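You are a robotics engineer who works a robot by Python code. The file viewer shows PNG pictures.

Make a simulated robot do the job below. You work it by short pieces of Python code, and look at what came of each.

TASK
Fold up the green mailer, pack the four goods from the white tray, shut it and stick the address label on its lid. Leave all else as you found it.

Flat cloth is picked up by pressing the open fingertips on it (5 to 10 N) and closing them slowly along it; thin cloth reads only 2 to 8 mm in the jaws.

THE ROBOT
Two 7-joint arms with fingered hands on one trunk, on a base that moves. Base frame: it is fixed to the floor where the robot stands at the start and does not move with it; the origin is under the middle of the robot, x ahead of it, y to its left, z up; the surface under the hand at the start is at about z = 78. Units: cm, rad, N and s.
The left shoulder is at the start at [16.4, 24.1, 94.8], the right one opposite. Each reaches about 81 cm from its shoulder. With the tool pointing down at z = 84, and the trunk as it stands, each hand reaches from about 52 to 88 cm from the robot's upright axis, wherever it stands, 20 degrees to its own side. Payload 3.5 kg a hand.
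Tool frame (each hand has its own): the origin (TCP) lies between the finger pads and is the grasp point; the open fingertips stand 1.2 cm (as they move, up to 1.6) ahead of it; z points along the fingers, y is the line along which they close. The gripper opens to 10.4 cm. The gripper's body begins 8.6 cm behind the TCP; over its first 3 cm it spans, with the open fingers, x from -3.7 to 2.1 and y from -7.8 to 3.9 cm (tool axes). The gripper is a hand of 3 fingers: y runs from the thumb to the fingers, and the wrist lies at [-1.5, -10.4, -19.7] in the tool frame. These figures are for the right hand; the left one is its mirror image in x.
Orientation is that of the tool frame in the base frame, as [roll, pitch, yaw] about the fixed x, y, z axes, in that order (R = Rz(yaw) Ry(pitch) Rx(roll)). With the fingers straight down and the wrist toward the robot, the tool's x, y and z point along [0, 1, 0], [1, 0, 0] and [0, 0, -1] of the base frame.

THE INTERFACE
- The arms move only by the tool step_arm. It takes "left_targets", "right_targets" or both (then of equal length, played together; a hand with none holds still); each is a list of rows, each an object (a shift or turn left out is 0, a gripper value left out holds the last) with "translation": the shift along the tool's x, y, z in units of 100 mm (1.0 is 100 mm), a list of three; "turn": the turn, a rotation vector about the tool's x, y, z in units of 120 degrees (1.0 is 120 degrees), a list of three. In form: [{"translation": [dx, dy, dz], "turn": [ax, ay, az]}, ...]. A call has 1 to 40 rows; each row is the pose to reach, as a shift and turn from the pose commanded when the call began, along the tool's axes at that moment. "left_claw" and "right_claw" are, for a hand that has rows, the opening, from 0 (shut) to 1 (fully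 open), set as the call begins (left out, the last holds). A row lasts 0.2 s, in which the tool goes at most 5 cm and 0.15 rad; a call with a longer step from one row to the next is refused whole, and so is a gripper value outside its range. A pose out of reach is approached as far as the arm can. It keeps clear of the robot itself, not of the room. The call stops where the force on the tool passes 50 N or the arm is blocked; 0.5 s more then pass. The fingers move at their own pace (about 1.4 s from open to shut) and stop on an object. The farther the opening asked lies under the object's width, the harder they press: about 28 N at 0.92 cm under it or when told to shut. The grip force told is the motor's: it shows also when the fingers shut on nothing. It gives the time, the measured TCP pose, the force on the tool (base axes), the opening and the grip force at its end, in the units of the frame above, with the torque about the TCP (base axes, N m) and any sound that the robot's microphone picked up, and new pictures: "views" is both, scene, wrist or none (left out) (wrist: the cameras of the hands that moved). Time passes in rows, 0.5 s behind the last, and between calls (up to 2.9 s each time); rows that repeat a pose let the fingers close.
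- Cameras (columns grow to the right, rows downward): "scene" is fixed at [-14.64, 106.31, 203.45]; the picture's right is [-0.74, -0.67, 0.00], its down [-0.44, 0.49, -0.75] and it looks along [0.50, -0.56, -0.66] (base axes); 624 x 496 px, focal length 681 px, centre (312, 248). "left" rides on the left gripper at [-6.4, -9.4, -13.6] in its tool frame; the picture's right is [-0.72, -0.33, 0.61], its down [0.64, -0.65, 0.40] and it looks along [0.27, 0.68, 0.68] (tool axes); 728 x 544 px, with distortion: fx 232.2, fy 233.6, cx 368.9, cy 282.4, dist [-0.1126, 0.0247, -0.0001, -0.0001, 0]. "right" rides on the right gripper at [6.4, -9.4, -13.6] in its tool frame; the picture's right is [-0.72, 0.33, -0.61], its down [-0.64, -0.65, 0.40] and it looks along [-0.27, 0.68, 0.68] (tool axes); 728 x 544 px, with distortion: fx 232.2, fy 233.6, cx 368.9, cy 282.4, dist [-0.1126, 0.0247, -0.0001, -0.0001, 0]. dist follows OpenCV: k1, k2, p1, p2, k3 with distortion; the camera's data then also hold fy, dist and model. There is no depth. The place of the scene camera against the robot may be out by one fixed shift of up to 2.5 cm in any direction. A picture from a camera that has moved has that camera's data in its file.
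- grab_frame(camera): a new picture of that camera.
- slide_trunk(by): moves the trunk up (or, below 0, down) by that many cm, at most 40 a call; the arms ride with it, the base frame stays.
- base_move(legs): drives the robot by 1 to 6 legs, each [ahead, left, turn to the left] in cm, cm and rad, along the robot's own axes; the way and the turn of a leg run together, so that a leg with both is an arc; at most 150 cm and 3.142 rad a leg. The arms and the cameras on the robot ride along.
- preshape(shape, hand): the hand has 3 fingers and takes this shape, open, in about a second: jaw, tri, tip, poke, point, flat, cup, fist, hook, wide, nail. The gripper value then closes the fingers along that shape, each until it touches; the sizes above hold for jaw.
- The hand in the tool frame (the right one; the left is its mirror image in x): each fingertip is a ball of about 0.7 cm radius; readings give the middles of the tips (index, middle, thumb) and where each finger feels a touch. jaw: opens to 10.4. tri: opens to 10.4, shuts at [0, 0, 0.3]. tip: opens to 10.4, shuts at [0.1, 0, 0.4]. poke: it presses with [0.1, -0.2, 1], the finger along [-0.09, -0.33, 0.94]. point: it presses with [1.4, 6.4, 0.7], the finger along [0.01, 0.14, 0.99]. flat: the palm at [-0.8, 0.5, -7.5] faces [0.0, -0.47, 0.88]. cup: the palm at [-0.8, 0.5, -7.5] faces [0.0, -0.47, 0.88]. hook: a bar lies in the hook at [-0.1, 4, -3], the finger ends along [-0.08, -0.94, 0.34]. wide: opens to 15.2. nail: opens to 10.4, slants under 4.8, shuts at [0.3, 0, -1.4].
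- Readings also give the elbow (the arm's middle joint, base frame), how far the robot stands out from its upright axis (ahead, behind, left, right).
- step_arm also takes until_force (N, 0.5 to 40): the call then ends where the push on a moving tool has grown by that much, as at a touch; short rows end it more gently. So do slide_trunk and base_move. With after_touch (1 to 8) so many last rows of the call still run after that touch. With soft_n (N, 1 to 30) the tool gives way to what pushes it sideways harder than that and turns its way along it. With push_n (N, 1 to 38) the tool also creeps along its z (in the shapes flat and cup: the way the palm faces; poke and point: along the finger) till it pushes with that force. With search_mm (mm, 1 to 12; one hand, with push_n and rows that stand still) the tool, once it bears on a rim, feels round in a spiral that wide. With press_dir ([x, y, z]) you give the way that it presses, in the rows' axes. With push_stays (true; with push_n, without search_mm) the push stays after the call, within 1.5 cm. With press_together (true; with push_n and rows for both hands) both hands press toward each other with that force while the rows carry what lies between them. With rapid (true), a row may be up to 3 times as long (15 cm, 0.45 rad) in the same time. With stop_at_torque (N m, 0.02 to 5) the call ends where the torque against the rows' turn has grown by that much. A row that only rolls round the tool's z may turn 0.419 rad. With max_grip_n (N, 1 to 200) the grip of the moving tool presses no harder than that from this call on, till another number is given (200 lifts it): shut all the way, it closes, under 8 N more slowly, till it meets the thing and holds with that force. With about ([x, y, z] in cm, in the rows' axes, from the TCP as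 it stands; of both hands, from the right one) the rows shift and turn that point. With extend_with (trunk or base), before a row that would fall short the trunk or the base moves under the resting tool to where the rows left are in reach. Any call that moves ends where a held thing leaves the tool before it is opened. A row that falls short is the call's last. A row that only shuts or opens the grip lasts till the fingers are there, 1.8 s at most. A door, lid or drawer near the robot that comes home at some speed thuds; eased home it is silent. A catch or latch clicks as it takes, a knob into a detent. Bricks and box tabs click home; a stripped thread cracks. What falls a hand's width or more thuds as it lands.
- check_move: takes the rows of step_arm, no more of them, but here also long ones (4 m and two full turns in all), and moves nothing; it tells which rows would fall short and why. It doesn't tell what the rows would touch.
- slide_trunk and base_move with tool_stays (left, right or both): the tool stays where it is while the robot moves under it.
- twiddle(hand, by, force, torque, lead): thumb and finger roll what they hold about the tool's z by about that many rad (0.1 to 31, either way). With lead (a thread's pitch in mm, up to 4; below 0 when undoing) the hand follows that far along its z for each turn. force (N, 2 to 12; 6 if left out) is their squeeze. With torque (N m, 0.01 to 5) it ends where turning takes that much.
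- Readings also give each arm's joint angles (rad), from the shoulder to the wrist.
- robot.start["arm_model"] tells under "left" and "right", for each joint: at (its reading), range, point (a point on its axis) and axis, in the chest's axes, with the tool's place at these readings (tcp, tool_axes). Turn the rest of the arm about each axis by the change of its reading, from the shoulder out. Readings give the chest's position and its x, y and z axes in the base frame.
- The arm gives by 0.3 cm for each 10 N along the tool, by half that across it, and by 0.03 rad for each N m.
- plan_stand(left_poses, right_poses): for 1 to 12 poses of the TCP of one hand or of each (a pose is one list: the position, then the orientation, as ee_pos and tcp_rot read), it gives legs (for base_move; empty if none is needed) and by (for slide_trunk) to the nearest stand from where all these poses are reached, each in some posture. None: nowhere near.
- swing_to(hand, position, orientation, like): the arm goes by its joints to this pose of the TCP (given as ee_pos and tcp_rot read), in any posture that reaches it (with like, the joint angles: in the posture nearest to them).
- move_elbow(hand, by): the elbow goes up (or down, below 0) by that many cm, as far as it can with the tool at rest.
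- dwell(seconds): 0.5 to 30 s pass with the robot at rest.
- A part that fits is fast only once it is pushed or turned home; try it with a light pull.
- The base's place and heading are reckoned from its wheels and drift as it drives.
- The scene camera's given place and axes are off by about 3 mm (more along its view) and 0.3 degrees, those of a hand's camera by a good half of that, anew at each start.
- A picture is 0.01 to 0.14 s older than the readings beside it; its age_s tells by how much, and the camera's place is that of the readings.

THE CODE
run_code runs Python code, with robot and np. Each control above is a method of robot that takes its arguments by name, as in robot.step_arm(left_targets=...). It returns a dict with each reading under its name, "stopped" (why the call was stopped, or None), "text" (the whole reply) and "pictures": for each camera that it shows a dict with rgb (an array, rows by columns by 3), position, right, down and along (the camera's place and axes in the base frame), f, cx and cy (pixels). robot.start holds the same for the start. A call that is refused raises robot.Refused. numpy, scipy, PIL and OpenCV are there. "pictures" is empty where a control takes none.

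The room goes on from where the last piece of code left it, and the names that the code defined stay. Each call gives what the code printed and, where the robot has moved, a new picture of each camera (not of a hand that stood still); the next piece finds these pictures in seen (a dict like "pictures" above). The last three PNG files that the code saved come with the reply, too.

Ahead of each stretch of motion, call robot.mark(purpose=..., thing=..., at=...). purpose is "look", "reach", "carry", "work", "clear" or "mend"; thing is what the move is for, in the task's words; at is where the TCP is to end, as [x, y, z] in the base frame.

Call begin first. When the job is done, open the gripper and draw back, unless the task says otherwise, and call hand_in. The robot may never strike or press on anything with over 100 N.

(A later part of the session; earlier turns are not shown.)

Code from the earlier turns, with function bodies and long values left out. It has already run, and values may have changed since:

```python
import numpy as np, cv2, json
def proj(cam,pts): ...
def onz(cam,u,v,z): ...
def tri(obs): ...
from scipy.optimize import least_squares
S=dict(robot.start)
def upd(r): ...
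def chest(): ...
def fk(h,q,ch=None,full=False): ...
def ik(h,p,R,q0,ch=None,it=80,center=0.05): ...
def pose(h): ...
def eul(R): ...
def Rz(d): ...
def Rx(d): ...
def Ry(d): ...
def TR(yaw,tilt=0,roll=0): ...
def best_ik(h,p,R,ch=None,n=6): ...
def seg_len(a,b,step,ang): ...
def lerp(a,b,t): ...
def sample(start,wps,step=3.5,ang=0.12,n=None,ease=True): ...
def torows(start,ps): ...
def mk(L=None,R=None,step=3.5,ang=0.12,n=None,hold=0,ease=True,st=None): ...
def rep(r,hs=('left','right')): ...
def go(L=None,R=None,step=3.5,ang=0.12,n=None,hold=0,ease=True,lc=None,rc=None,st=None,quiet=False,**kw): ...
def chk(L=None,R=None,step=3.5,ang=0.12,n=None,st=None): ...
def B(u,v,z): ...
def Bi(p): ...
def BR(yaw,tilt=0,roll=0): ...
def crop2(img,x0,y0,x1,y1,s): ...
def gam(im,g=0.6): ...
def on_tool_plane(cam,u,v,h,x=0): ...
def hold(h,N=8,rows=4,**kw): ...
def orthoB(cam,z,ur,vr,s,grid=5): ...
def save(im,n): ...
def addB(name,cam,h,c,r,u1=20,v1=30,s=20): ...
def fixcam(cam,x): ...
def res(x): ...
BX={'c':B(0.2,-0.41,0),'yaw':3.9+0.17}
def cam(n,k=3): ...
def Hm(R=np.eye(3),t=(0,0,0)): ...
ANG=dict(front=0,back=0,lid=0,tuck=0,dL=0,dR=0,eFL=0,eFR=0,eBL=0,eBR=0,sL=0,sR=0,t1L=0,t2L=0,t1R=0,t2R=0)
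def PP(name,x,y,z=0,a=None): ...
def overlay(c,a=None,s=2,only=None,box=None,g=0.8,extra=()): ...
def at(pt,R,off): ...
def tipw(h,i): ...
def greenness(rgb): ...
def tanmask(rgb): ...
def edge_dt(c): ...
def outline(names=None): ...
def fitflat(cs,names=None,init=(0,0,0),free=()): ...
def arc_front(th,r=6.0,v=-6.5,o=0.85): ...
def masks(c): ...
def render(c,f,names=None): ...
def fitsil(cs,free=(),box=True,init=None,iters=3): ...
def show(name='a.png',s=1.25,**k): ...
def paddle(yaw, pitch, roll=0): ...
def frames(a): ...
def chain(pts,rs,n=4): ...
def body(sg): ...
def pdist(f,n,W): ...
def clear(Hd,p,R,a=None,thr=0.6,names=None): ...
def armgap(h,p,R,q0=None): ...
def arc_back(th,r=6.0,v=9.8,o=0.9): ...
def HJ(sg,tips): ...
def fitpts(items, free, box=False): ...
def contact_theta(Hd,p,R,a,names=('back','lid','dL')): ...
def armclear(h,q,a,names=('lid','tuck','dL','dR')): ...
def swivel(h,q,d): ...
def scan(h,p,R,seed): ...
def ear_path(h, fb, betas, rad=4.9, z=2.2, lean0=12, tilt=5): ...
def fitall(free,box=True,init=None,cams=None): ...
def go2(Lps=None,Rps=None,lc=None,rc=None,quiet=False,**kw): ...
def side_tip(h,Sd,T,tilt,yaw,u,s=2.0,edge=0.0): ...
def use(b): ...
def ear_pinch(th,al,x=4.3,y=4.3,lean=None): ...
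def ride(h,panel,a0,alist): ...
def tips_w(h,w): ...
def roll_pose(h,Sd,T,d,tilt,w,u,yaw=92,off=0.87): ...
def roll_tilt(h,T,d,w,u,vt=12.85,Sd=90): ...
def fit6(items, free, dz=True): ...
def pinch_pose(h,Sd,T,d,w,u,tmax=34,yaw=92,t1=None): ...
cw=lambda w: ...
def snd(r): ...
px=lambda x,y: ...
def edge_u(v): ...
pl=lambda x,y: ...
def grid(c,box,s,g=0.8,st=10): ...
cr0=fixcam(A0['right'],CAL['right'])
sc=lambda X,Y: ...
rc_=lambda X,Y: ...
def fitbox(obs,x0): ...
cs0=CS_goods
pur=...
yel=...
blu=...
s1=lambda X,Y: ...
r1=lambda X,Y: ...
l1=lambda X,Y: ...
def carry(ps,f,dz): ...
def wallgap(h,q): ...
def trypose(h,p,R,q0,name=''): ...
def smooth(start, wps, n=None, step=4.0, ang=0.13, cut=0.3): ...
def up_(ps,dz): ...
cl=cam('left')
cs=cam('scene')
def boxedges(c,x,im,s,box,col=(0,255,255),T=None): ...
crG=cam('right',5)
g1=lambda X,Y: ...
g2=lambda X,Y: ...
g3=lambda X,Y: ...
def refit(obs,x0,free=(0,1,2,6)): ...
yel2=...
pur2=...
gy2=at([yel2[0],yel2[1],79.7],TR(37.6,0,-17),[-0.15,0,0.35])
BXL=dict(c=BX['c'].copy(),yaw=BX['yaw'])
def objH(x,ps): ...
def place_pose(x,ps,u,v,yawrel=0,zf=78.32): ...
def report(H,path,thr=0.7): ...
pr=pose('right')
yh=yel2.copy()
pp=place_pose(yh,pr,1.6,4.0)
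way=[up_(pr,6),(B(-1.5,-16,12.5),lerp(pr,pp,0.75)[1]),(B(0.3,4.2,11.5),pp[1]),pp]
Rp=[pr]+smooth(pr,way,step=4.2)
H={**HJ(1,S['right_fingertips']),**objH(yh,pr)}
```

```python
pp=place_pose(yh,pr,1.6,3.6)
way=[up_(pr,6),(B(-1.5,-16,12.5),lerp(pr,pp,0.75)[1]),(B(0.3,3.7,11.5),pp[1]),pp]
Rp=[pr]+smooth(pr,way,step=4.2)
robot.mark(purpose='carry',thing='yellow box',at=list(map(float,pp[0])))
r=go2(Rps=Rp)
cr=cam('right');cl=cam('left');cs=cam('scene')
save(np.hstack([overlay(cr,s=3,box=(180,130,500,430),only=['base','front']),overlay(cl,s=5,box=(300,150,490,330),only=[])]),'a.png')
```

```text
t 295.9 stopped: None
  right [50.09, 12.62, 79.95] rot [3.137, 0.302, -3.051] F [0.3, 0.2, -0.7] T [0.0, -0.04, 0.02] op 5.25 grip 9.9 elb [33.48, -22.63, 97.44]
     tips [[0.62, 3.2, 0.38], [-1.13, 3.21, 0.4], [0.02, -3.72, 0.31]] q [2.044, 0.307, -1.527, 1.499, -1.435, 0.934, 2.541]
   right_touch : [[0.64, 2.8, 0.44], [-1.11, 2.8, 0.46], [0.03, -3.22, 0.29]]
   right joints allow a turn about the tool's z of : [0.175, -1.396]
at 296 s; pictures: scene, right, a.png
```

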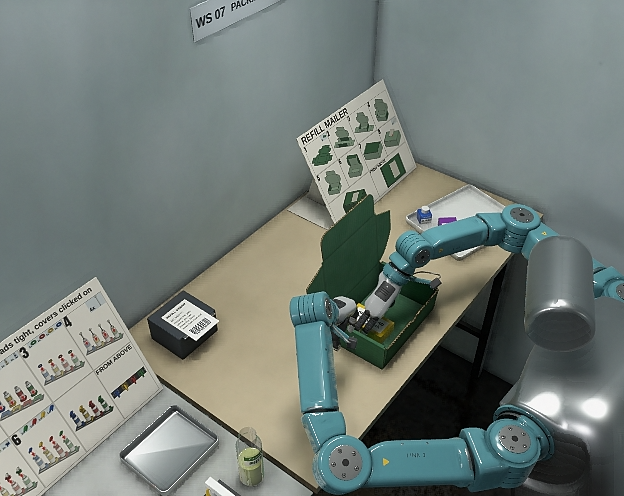

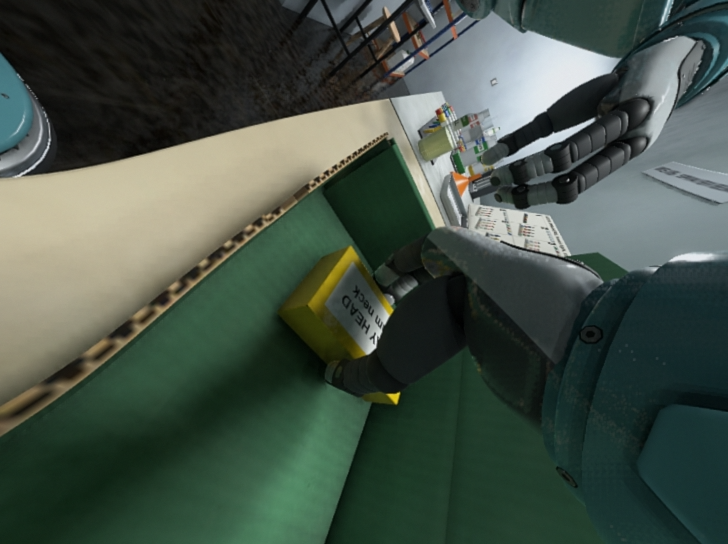

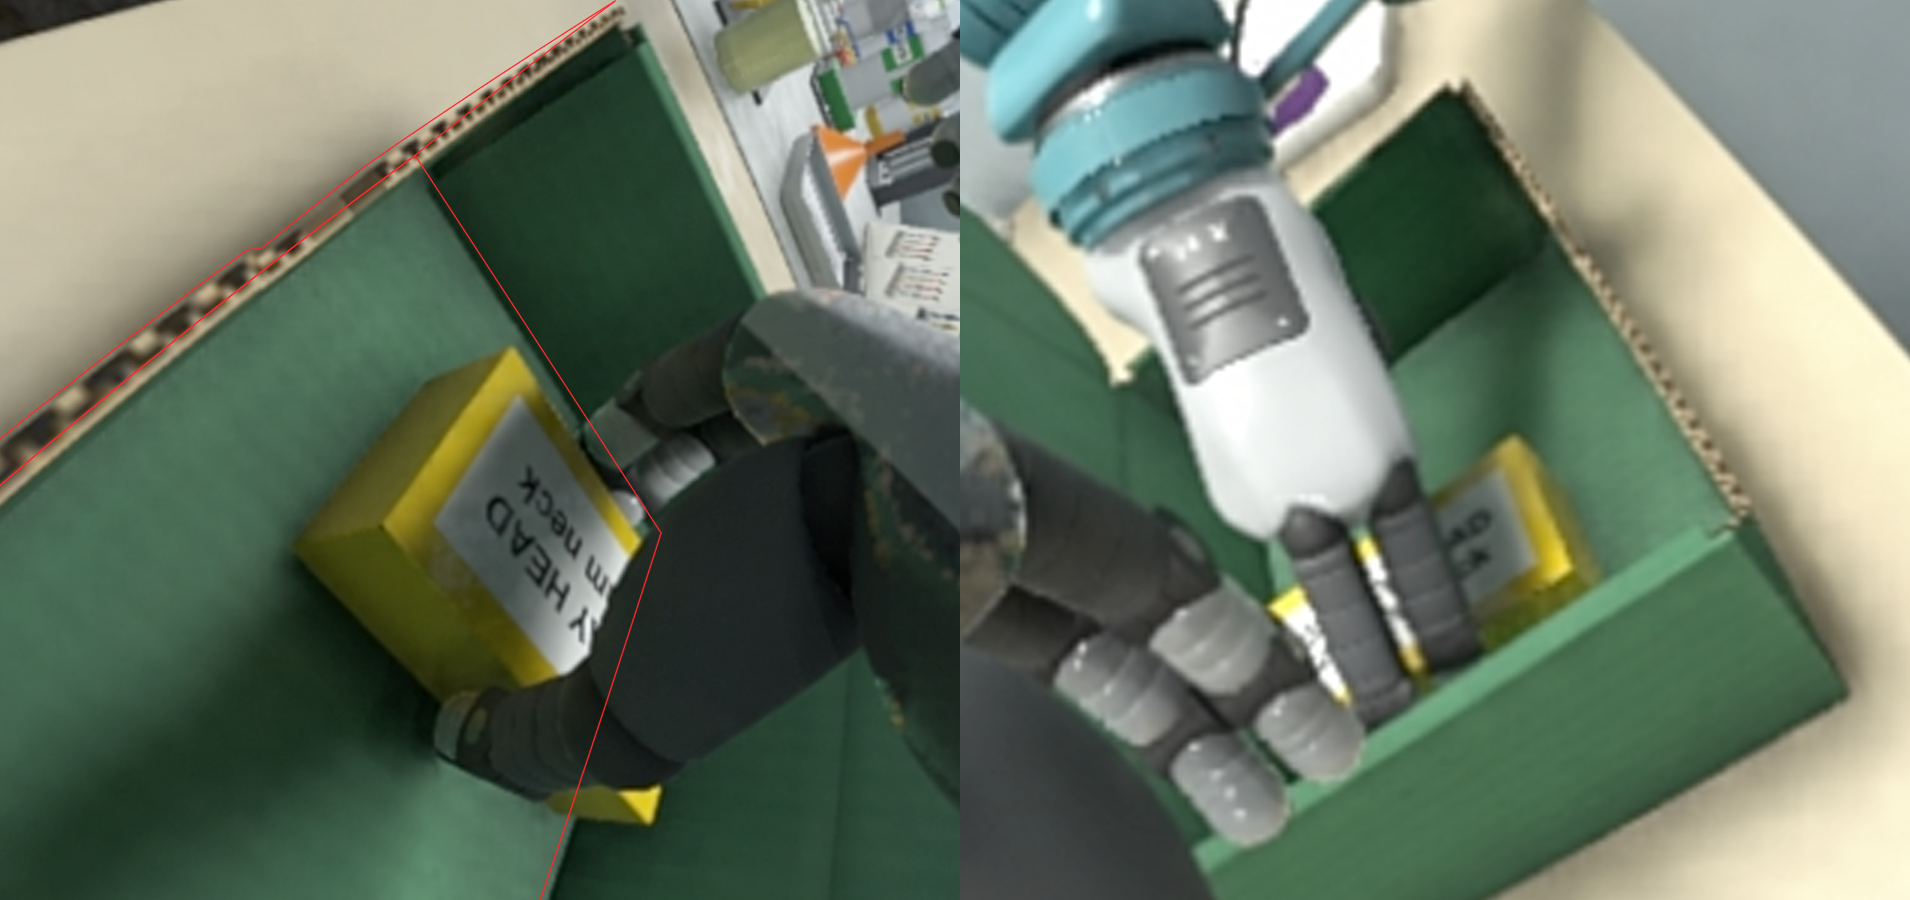

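```python
BXR=dict(c=BXL['c']+Rz(BXL['yaw'])@np.array([0.4,-0.1,0]),yaw=BXL['yaw']-0.5)
pr=pose('right');gp=at([55.4,-30.55,79.6],TR(45,0,-17),[-0.15,-0.15,0.35])
d0=up_(pr,-0.2)
r=go2(Rps=[d0],quiet=True);print(r['right_wrist_force'])
pr=pose('right')
Rp=[pr]+smooth(pr,[(B(0.6,3.3,11.0),pr[1]),(B(0,-16,11.5),lerp(pr,gp,0.45)[1]),up_(gp,6.5),gp],step=4.2)
report(HJ(1,tips_w('right',8.5)),Rp[:-1],0.5)
robot.mark(purpose='reach',thing='purple box in the white tray',at=list(map(float,gp[0])))
r=go2(Rps=Rp,rc=0.68)
cr=cam('right');cl=cam('left');cs=cam('scene')
bx=(200,100,600,470);im=overlay(cr,s=2.5,box=bx,only=[]).copy()
pur3=pur2.copy();pur3[[0,1,6]]=[55.4,-30.55,78.25];blu3=blu.copy();blu3[[0,1,5]]=[64.55,-30.75,4.6]
for x in(pur3,blu3): boxedges(cr,x,im,2.5,bx)
save(np.hstack([im,overlay(cl,s=5,box=(300,150,490,335),only=[])]),'a.png')
```

```text
[-0.1, 0.0, -0.3]
[1.4 3.6 1.5] {'index/base': 0.2, 'thumb/base': 0.5}
t 301.3 stopped: None
  right [55.64, -30.27, 79.82] rot [-3.139, 0.301, 2.364] F [0.1, 0.3, 0.8] T [0.0, 0.0, 0.0] op 7.0 grip 0.0 elb [18.85, -42.98, 96.52]
     tips [[0.58, 4.23, 0.4], [-1.06, 4.3, 0.42], [-0.02, -4.31, 0.34]] q [2.08, 1.161, -1.571, 1.571, -1.518, 0.958, 2.648]
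   right joints allow a turn about the tool's z of : [0.175, -1.571]
at 301 s; pictures: scene, right, a.png
```

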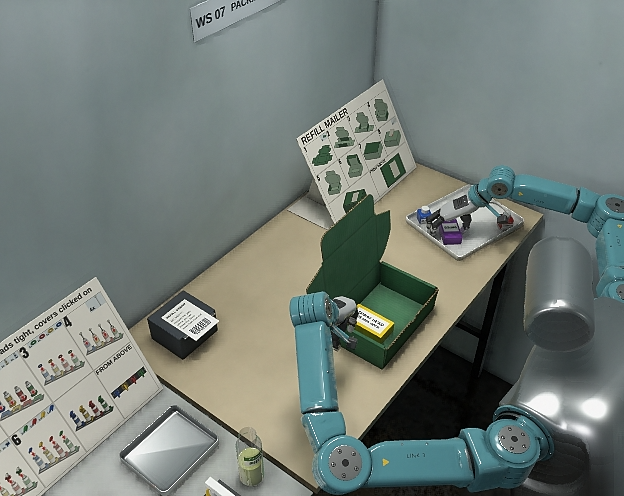

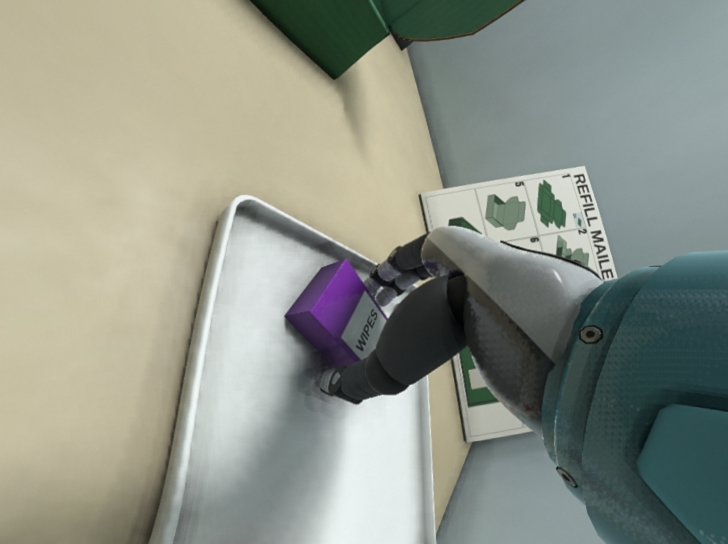

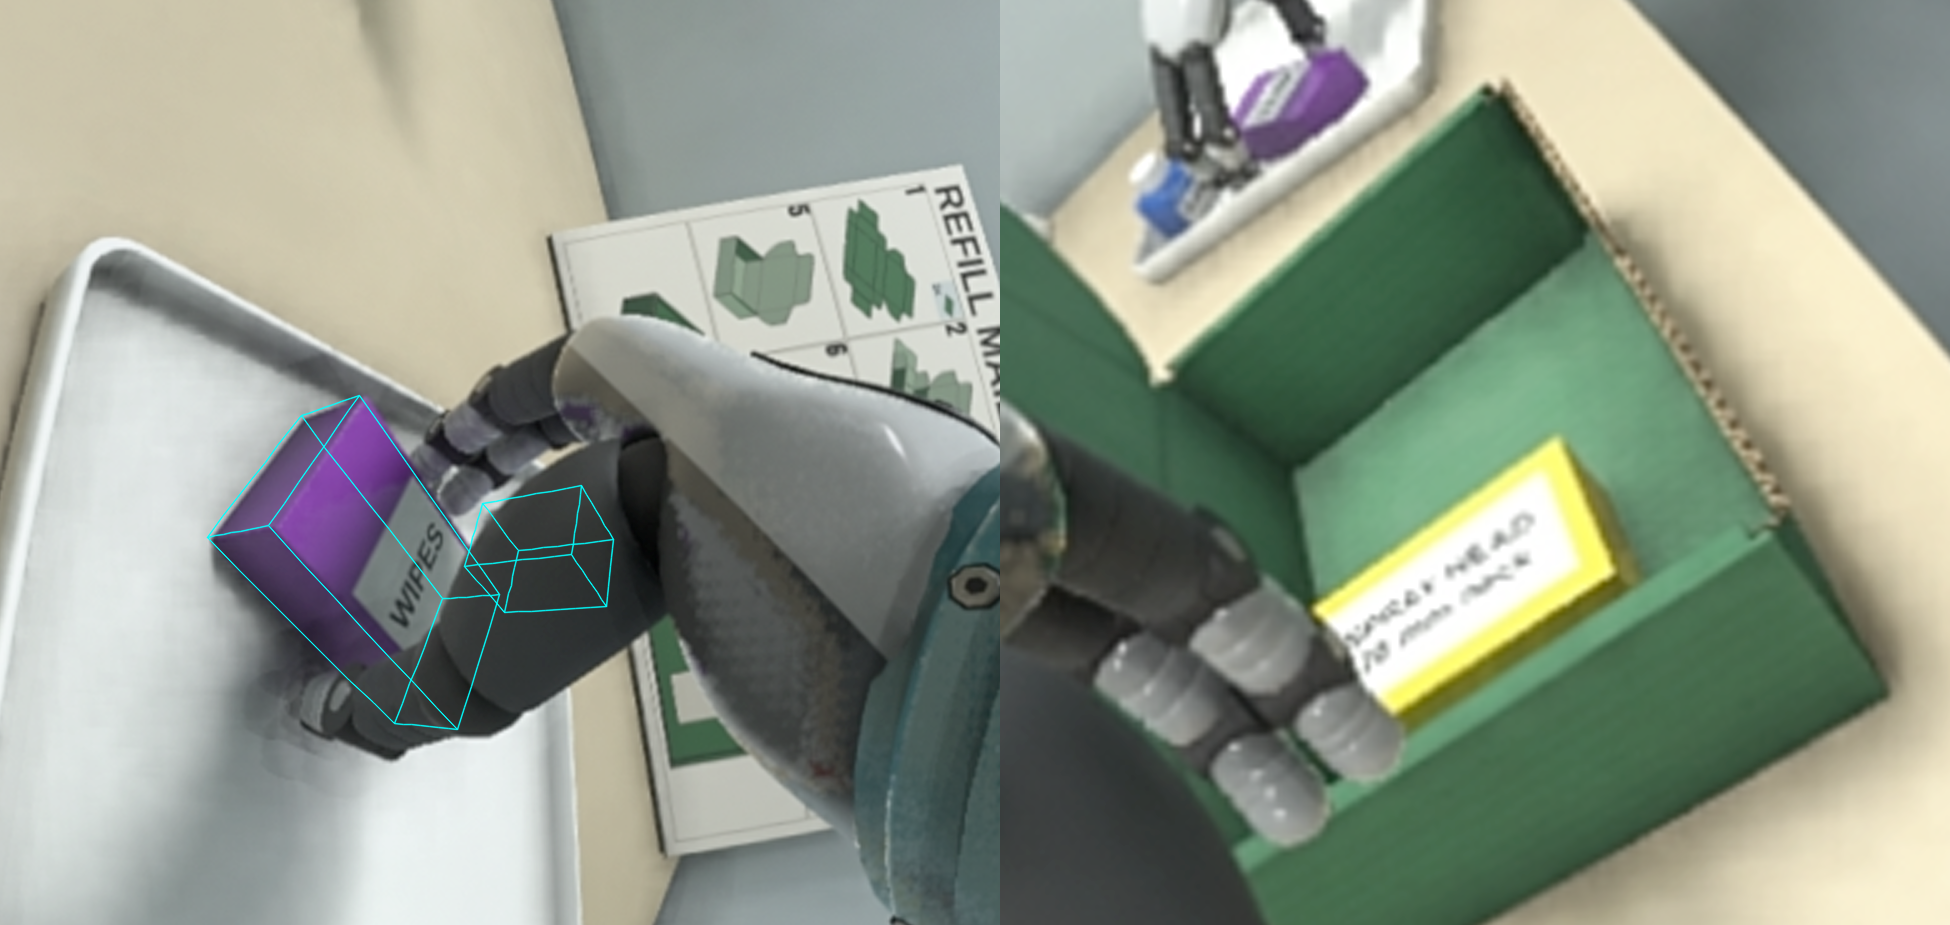

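```python
use(BXL);print('yellow front corners',[Bi(onz(cl,*uv,81.2)).round(2) for uv in((410.9,236.7),(423.1,265.1),(362.2,271.2))])
r=go2(Rps=[pose('right')]*2,rc=0.0)
use(BXR)
pr=pose('right');ph=pur3.copy();ph[6]=78.2;ty=np.mean([r['right_touch'][0][1],r['right_touch'][2][1]])
cc=pr[1].T@(np.array([55.4,-30.55,79.6])-pr[0]);cc[1]=ty;ph[:2]=(pr[0]+pr[1]@cc)[:2]
pp=place_pose(ph,pr,2.5,-4.8,zf=78.15)
way=[up_(pr,6.5),(B(-0.8,-17,12.0),lerp(pr,pp,0.75)[1]),(B(1.0,-4.9,11.0),pp[1]),pp]
Rp=[pr]+smooth(pr,way,step=4.0)
H={**HJ(1,S['right_fingertips']),**objH(ph,pr)};report(H,Rp[4:]);print('open:',clear(HJ(1,tips_w('right',7.3)),*pp,thr=1.2))
print(len(Rp),robot.check_move(right_targets=torows(pr,Rp))['text'])
```

```text
yellow front corners [array([-3.85,  0.49,  2.85]), array([-3.71,  6.78,  2.85]), array([6.03, 0.21, 2.85])]
t 303.0 stopped: None
  right [55.67, -30.22, 79.84] rot [-3.141, 0.301, 2.364] F [0.9, 0.0, 0.3] T [-0.01, -0.01, 0.0] op 4.46 grip 9.7 elb [18.85, -42.98, 96.52]
     tips [[0.6, 2.81, 0.37], [-1.09, 2.83, 0.3], [-0.01, -3.12, 0.3]] q [2.08, 1.159, -1.571, 1.571, -1.518, 0.958, 2.648]
   left_mean force : [0.07, -0.02, -0.05]
   right_mean force : [-0.09, -0.18, -0.01]
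   right_touch : [[0.61, 2.28, 0.35], [-1.08, 2.39, 0.36], [-0.07, -2.62, 0.31]]
   right joints allow a turn about the tool's z of : [0.175, -1.571]
[ 2.5 -4.6  1.4] {'index/table': 0.5, 'index/base': 0.1, 'middle/base': 0.7, 'thumb/base': 0.4, 'obj/table': 0.2, 'obj/base': -0.0}
open: {'index/table': 0.5, 'index/base': 0.1, 'middle/table': 1.0, 'middle/base': 0.6, 'thumb/table': 0.8, 'thumb/base': 0.4, 'thumb/t2R': 1.2}
16 every row is in reach
right fingertips at the last pose, as now bent (base frame): [[51.6, 7.2, 79.3], [53.2, 7.4, 79.8], [52.7, 1.3, 79.6]]
at 303 s; pictures: scene, right
```

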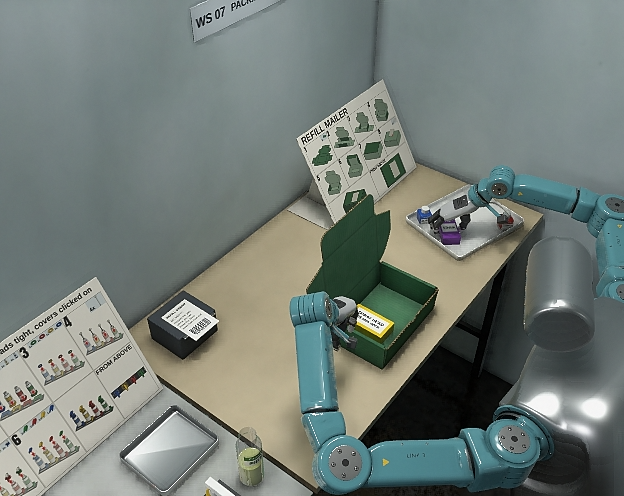

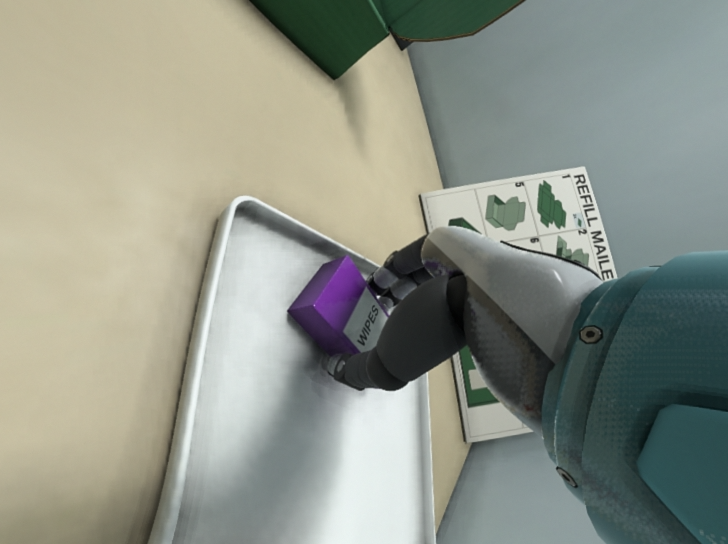

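```python
pp=place_pose(ph,pr,2.5,-5.05,zf=78.17)
way=[up_(pr,6.5),(B(-0.8,-17,12.0),lerp(pr,pp,0.75)[1]),(B(1.0,-5.1,11.0),pp[1]),pp]
Rp=smooth(pr,way,step=4.0)
robot.mark(purpose='carry',thing='purple box',at=list(map(float,pp[0])))
r=go2(Rps=Rp)
cr=cam('right');cl=cam('left');cs=cam('scene')
save(np.hstack([overlay(cr,s=3,box=(180,130,500,430),only=['base','front']),overlay(cl,s=5,box=(300,150,490,330),only=[])]),'a.png')
```

```text
t 306.4 stopped: None
  right [52.11, 4.2, 79.77] rot [3.138, 0.295, -3.052] F [-0.8, 0.1, -0.6] T [0.02, -0.02, -0.01] op 4.37 grip 10.2 elb [31.81, -28.79, 96.87]
     tips [[0.58, 2.79, 0.48], [-1.08, 2.83, 0.38], [-0.12, -3.2, 0.34]] q [2.016, 0.506, -1.508, 1.527, -1.325, 0.979, 2.337]
   right_touch : [[0.6, 2.24, 0.43], [-1.12, 2.31, 0.43], [-0.02, -2.54, 0.29]]
   right joints allow a turn about the tool's z of : [0.349, -5.585]
at 306 s; pictures: scene, right, a.png
```

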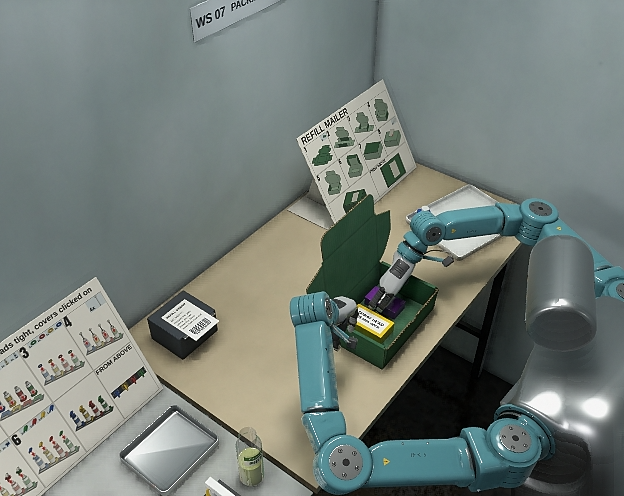

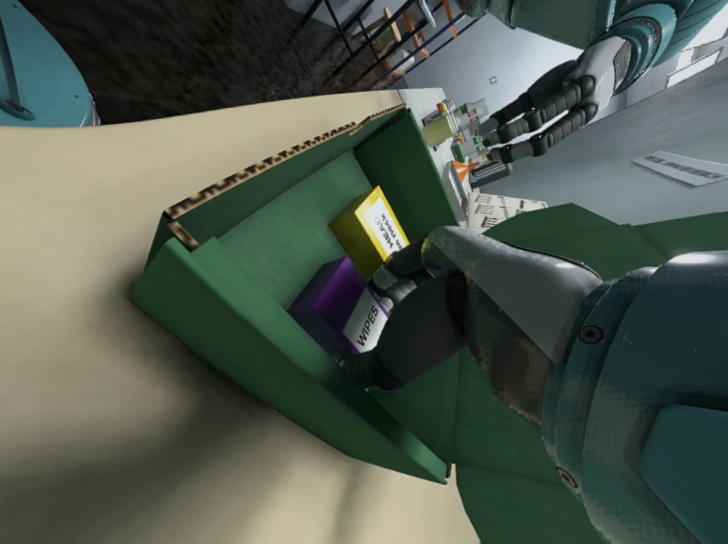

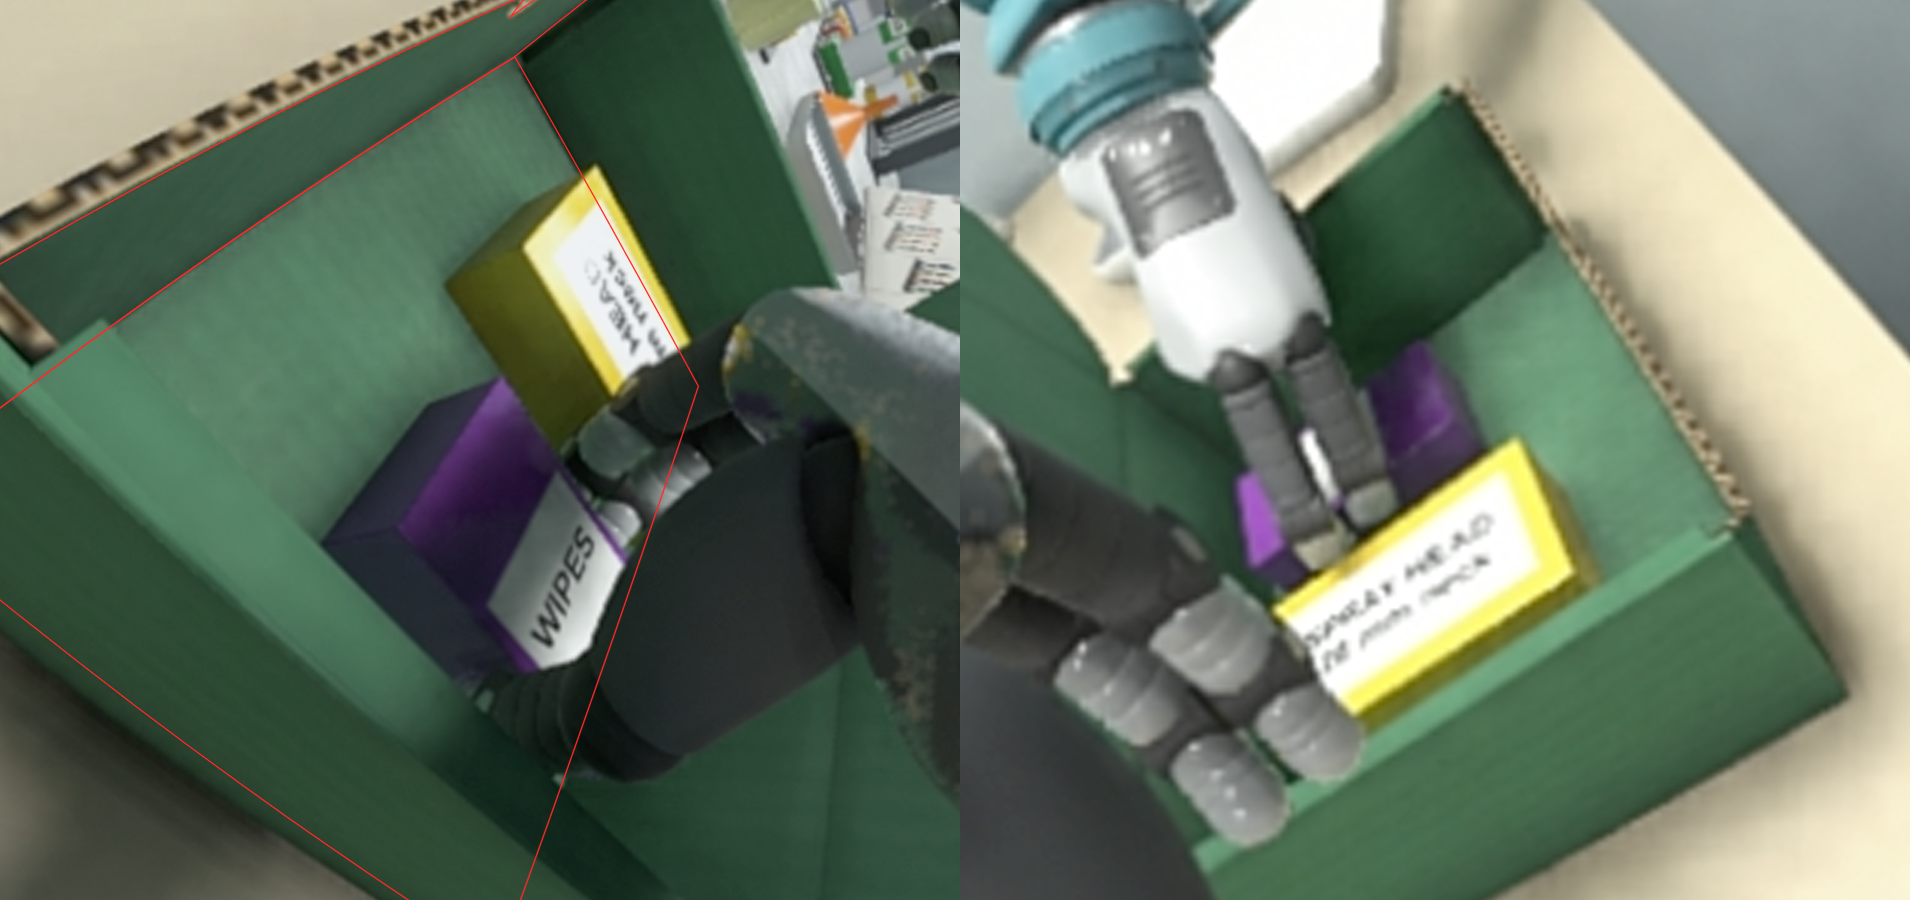

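```python
ax=np.array([45.65,-44.3])
for z in(81.2,81.4,81.6,81.8): print(z,np.linalg.norm(onz(crG,*g2(1413,560),z)[:2]-ax).round(2))
print('top',np.linalg.norm(onz(crG,*g2(1490,560),82.85)[:2]-ax).round(2))
pr=pose('right');gb=at([64.55,-30.75,82.3],TR(50,0,-13),[-0.15,-0.1,0.35])
Rp=[up_(pr,-0.1)]+smooth(pr,[(B(1.2,-5.0,11.0),pr[1]),(B(1.5,-19,11.5),lerp(pr,gb,0.4)[1]),up_(gb,5.0),gb],step=4.2)
report(HJ(1,tips_w('right',7.1)),Rp[1:],0.6)
c_=robot.check_move(right_targets=torows(pr,Rp));print(c_['text'])
if 'every row' in c_['text']:
    robot.mark(purpose='reach',thing='blue ink bottle in the white tray',at=list(map(float,gb[0])))
    r=go2(Rps=Rp,rc=0.55)
    cr=cam('right');cl=cam('left');cs=cam('scene')
    bx=(280,230,460,415);im=overlay(cr,s=5,box=bx,only=[],extra=[np.array([64.55,-30.75,82.85])]).copy()
    save(np.hstack([im,overlay(cl,s=5,box=(300,150,490,335),only=[])]),'a.png')
```

```text
81.2 0.87
81.4 0.95
81.6 1.02
81.8 1.1
top 1.06
every row is in reach
right fingertips at the last pose, as now bent (base frame): [[66.0, -28.1, 82.3], [67.3, -29.2, 82.7], [62.6, -33.1, 82.5]]
t 309.9 stopped: None
  right [64.68, -30.4, 82.68] rot [3.141, 0.226, 2.442] F [-0.3, -0.7, -0.7] T [0.02, 0.0, -0.01] op 5.63 grip 0.0 elb [27.86, -34.39, 98.06]
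     tips [[0.6, 3.52, 0.44], [-1.12, 3.6, 0.38], [0.04, -3.68, 0.37]] q [2.051, 0.728, -1.442, 0.766, -1.292, 1.161, 2.173]
   right joints allow a turn about the tool's z of : [0.349, -0.175]
at 310 s; pictures: scene, right, a.png
```

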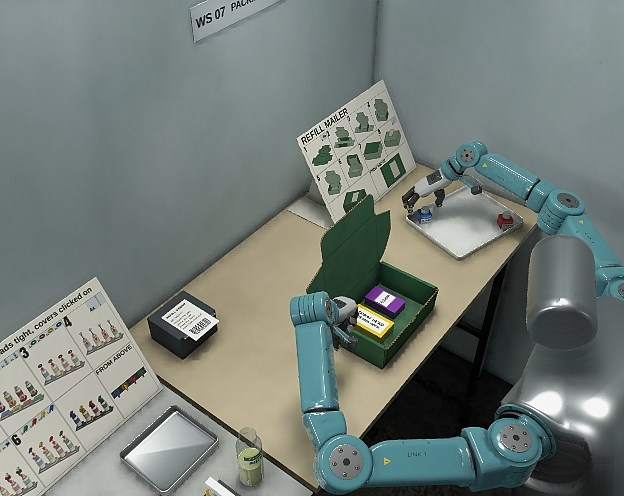

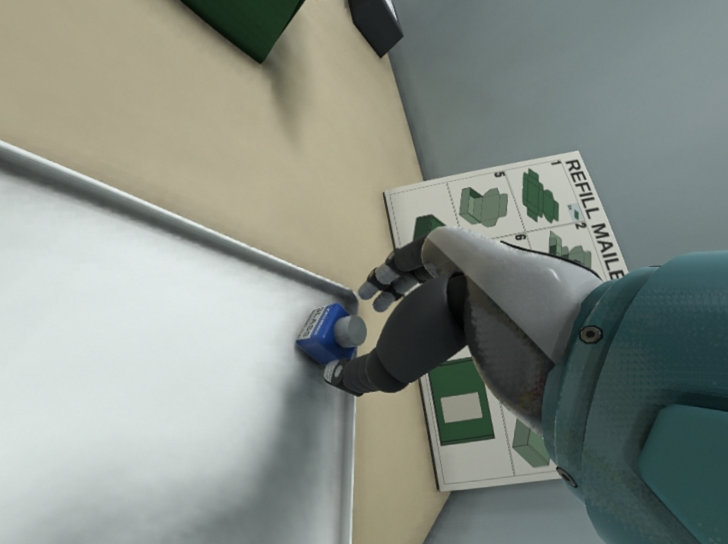

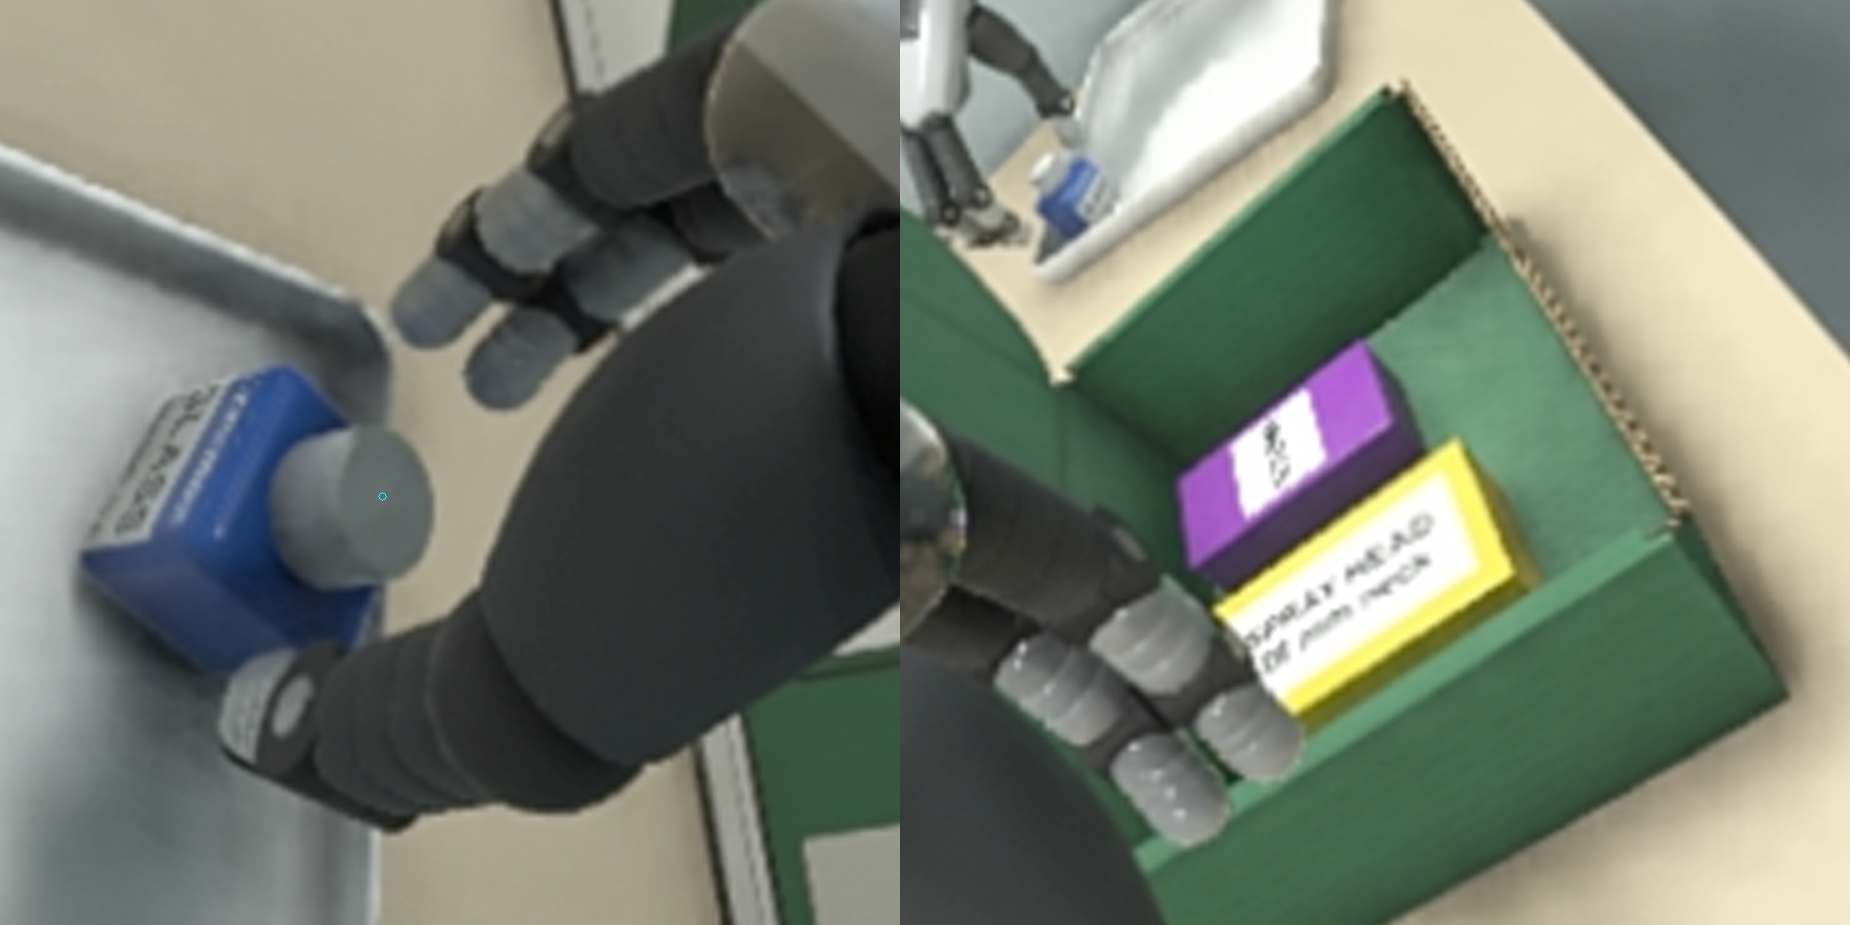

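```python
u_=(280+387/5-.5,230+503/5-.5)
P_,e=tri([(cr,*u_),(crG,*g1(936,585))]);print(P_.round(2),np.round(e,2))
capB=onz(cr,*u_,P_[2]);
print('body near edge',onz(cr,280+80/5,230+555/5,78.25).round(2),onz(cr,280+175/5,230+390/5,78.25).round(2),onz(cr,280+215/5,230+675/5,78.25).round(2))
use(BXL);print('purple front corners',[Bi(onz(cl,300+(X-900)/5-.5,150+Y/5-.5,80.75)).round(2) for X,Y in((1362,340),(1396,425))]);use(BXR)
gb=at([capB[0],capB[1],capB[2]-0.55],TR(50,0,-13),[-0.15,-0.1,0.35]);print(gb[0]-pose('right')[0])
r=go2(Rps=[gb]*3,rc=0.0)
cr=cam('right');save(overlay(cr,s=5,box=(280,230,460,415),only=[]),'a.png')
```

```text
[ 64.38 -30.78  82.97] [0.11 0.11]
body near edge [ 62.41 -31.11  78.25] [ 64.47 -28.38  78.25] [ 64.93 -33.27  78.25]
purple front corners [array([-2.16, -7.64,  2.4 ]), array([-2.11, -2.4 ,  2.4 ])]
[-0.28 -0.23  0.05]
t 310.9 stopped: None
  right [64.44, -30.81, 82.78] rot [-3.14, 0.226, 2.443] F [0.5, 0.1, 0.5] T [0.0, 0.0, -0.03] op 3.05 grip 0.1 elb [27.85, -34.79, 97.85]
     tips [[0.59, 2.15, 0.43], [-1.08, 1.95, 0.37], [-0.01, -2.5, 0.31]] q [2.053, 0.74, -1.442, 0.777, -1.292, 1.164, 2.173]
   left_mean force : [-0.01, 0.16, 0.1]
   right_mean force : [0.0, -0.42, -0.06]
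   right joints allow a turn about the tool's z of : [0.349, -0.175]
at 311 s; pictures: scene, right, a.png
```

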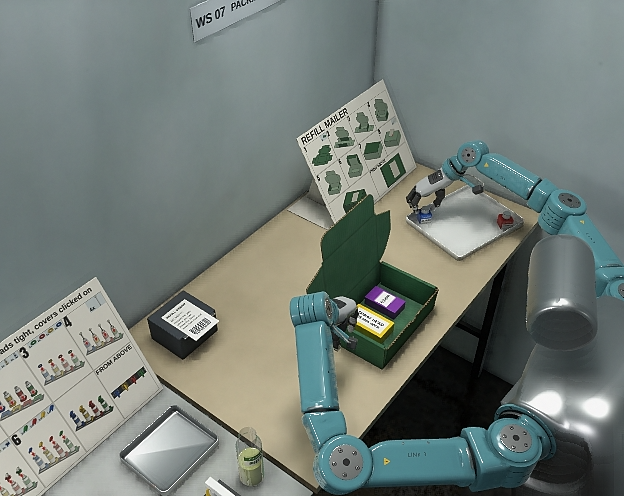

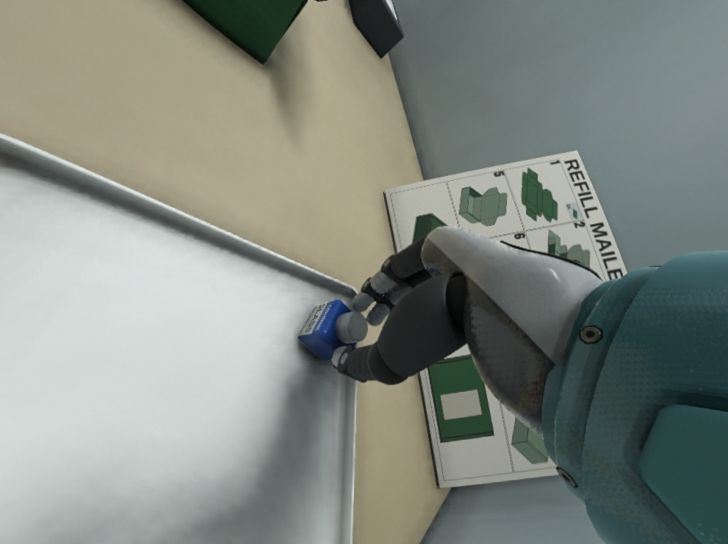

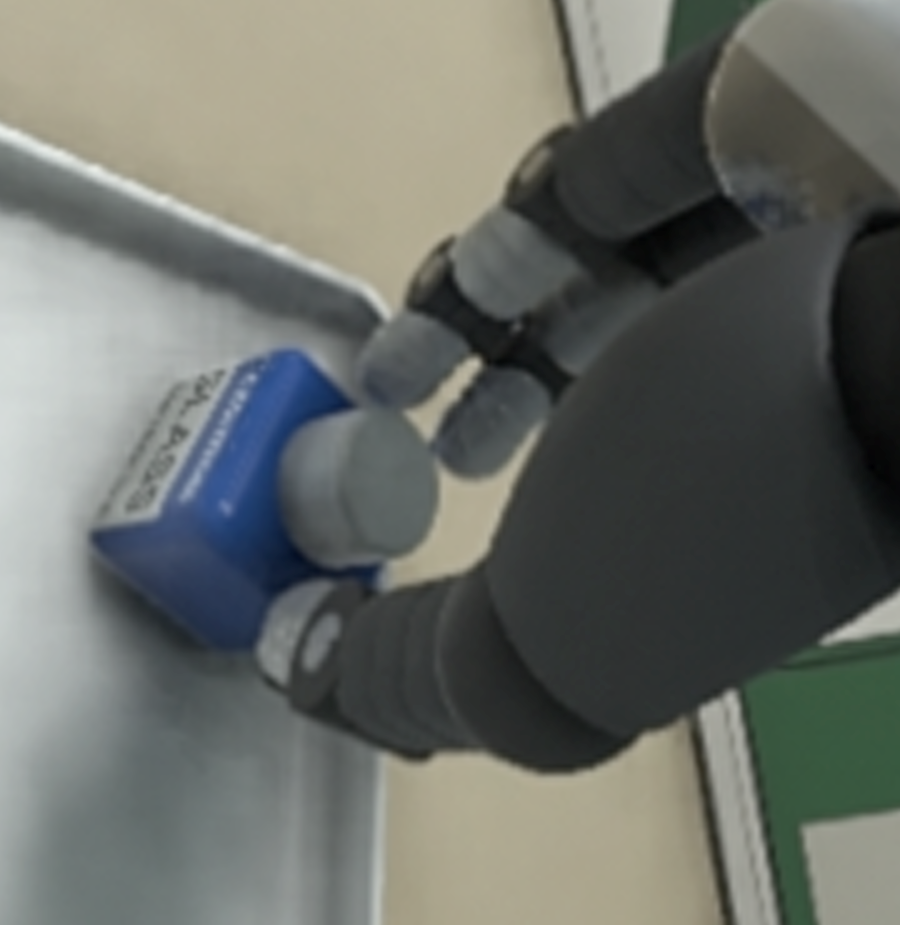

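```python
r=upd(robot.step_arm(right_targets=[{'translation':[0.004,0,0.018]}]*3));rep(r,['right'])
cr=cam('right');save(overlay(cr,s=5,box=(280,230,460,415),only=[]),'a.png')
```

```text
t 312.2 stopped: None
  right [64.53, -30.73, 82.97] rot [3.138, 0.229, 2.442] F [0.3, -0.5, 5.1] T [0.07, -0.03, -0.04] op 1.74 grip 9.8 elb [27.85, -34.79, 97.85]
     tips [[0.6, 1.36, 0.38], [-1.02, 1.12, 0.24], [-0.11, -1.92, 0.3]] q [2.051, 0.742, -1.44, 0.782, -1.292, 1.161, 2.175]
   left_mean force : [0.24, -0.15, 0.13]
   right_mean force : [0.2, 0.21, 4.49]
   right_touch : [[0.63, 1.27, 0.99], None, [-0.13, -1.69, 0.64]]
   right joints allow a turn about the tool's z of : [0.349, -0.175]
at 312 s; pictures: scene, right, a.png
```

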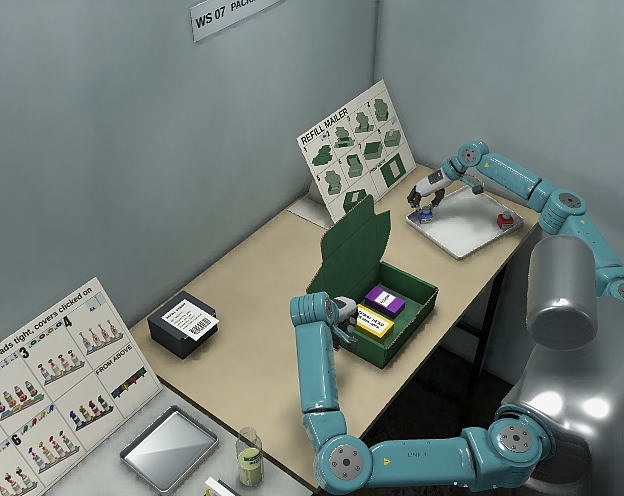

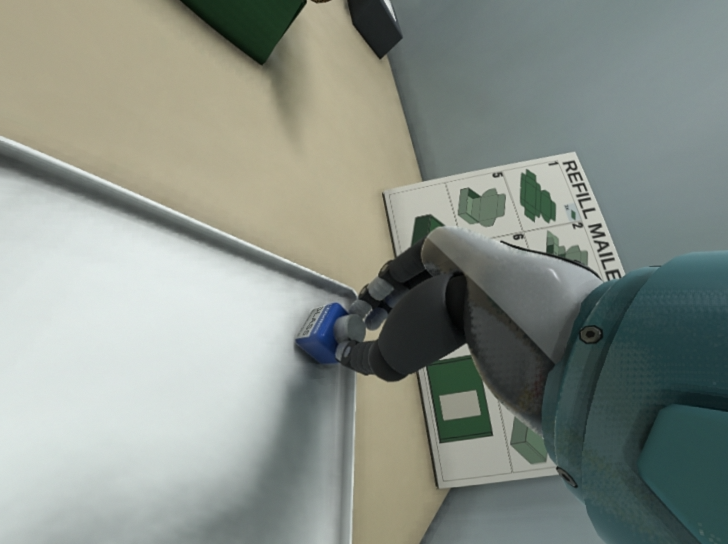

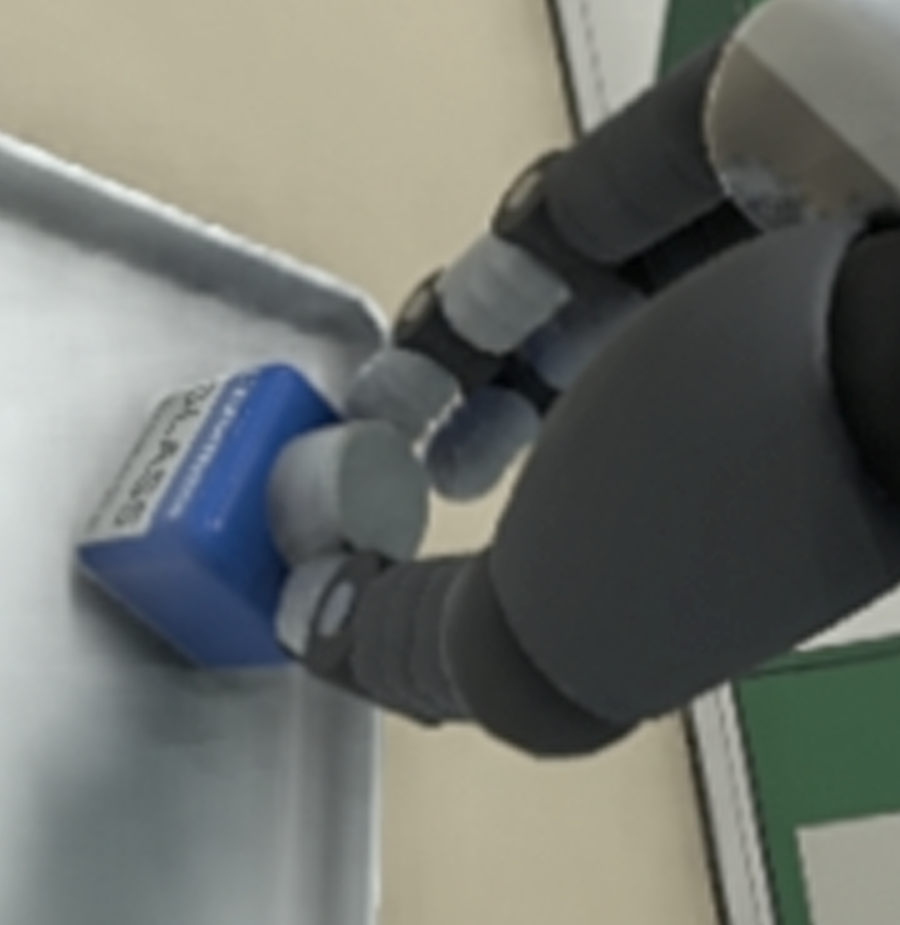

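```python
pr0=pose('right');bl=np.array([64.45,-30.8,-39,3.5,3.5,4.7,78.2])
robot.mark(purpose='carry',thing='blue ink bottle',at=list(map(float,B(-4.3,-6.2,4.4))))
r=go2(Rps=[(pr0[0]+[-0.1*k,0.1*k,dz],pr0[1]) for k,dz in((0,0.6),(2,1.8),(8,3.4))])
cr=cam('right');cl=cam('left');save(np.hstack([overlay(cr,s=5,box=(280,230,460,415),only=[]),overlay(cl,s=12,box=(290,150,367,228),only=[])[:925]]),'a.png')
```

```text
t 313.2 stopped: None
  right [63.53, -29.98, 86.14] rot [-3.139, 0.227, 2.443] F [-0.1, -0.7, -1.0] T [0.01, 0.01, 0.01] op 1.59 grip 9.7 elb [27.16, -35.21, 99.44]
     tips [[0.58, 1.56, 0.49], [-1.02, 0.88, 0.21], [-0.09, -1.73, 0.38]] q [2.115, 0.766, -1.445, 0.853, -1.312, 1.21, 2.25]
   right_touch : [[0.6, 1.47, 0.94], None, [-0.1, -1.52, 0.77]]
   right joints allow a turn about the tool's z of : [0.349, -0.175]
at 313 s; pictures: scene, right, a.png
```

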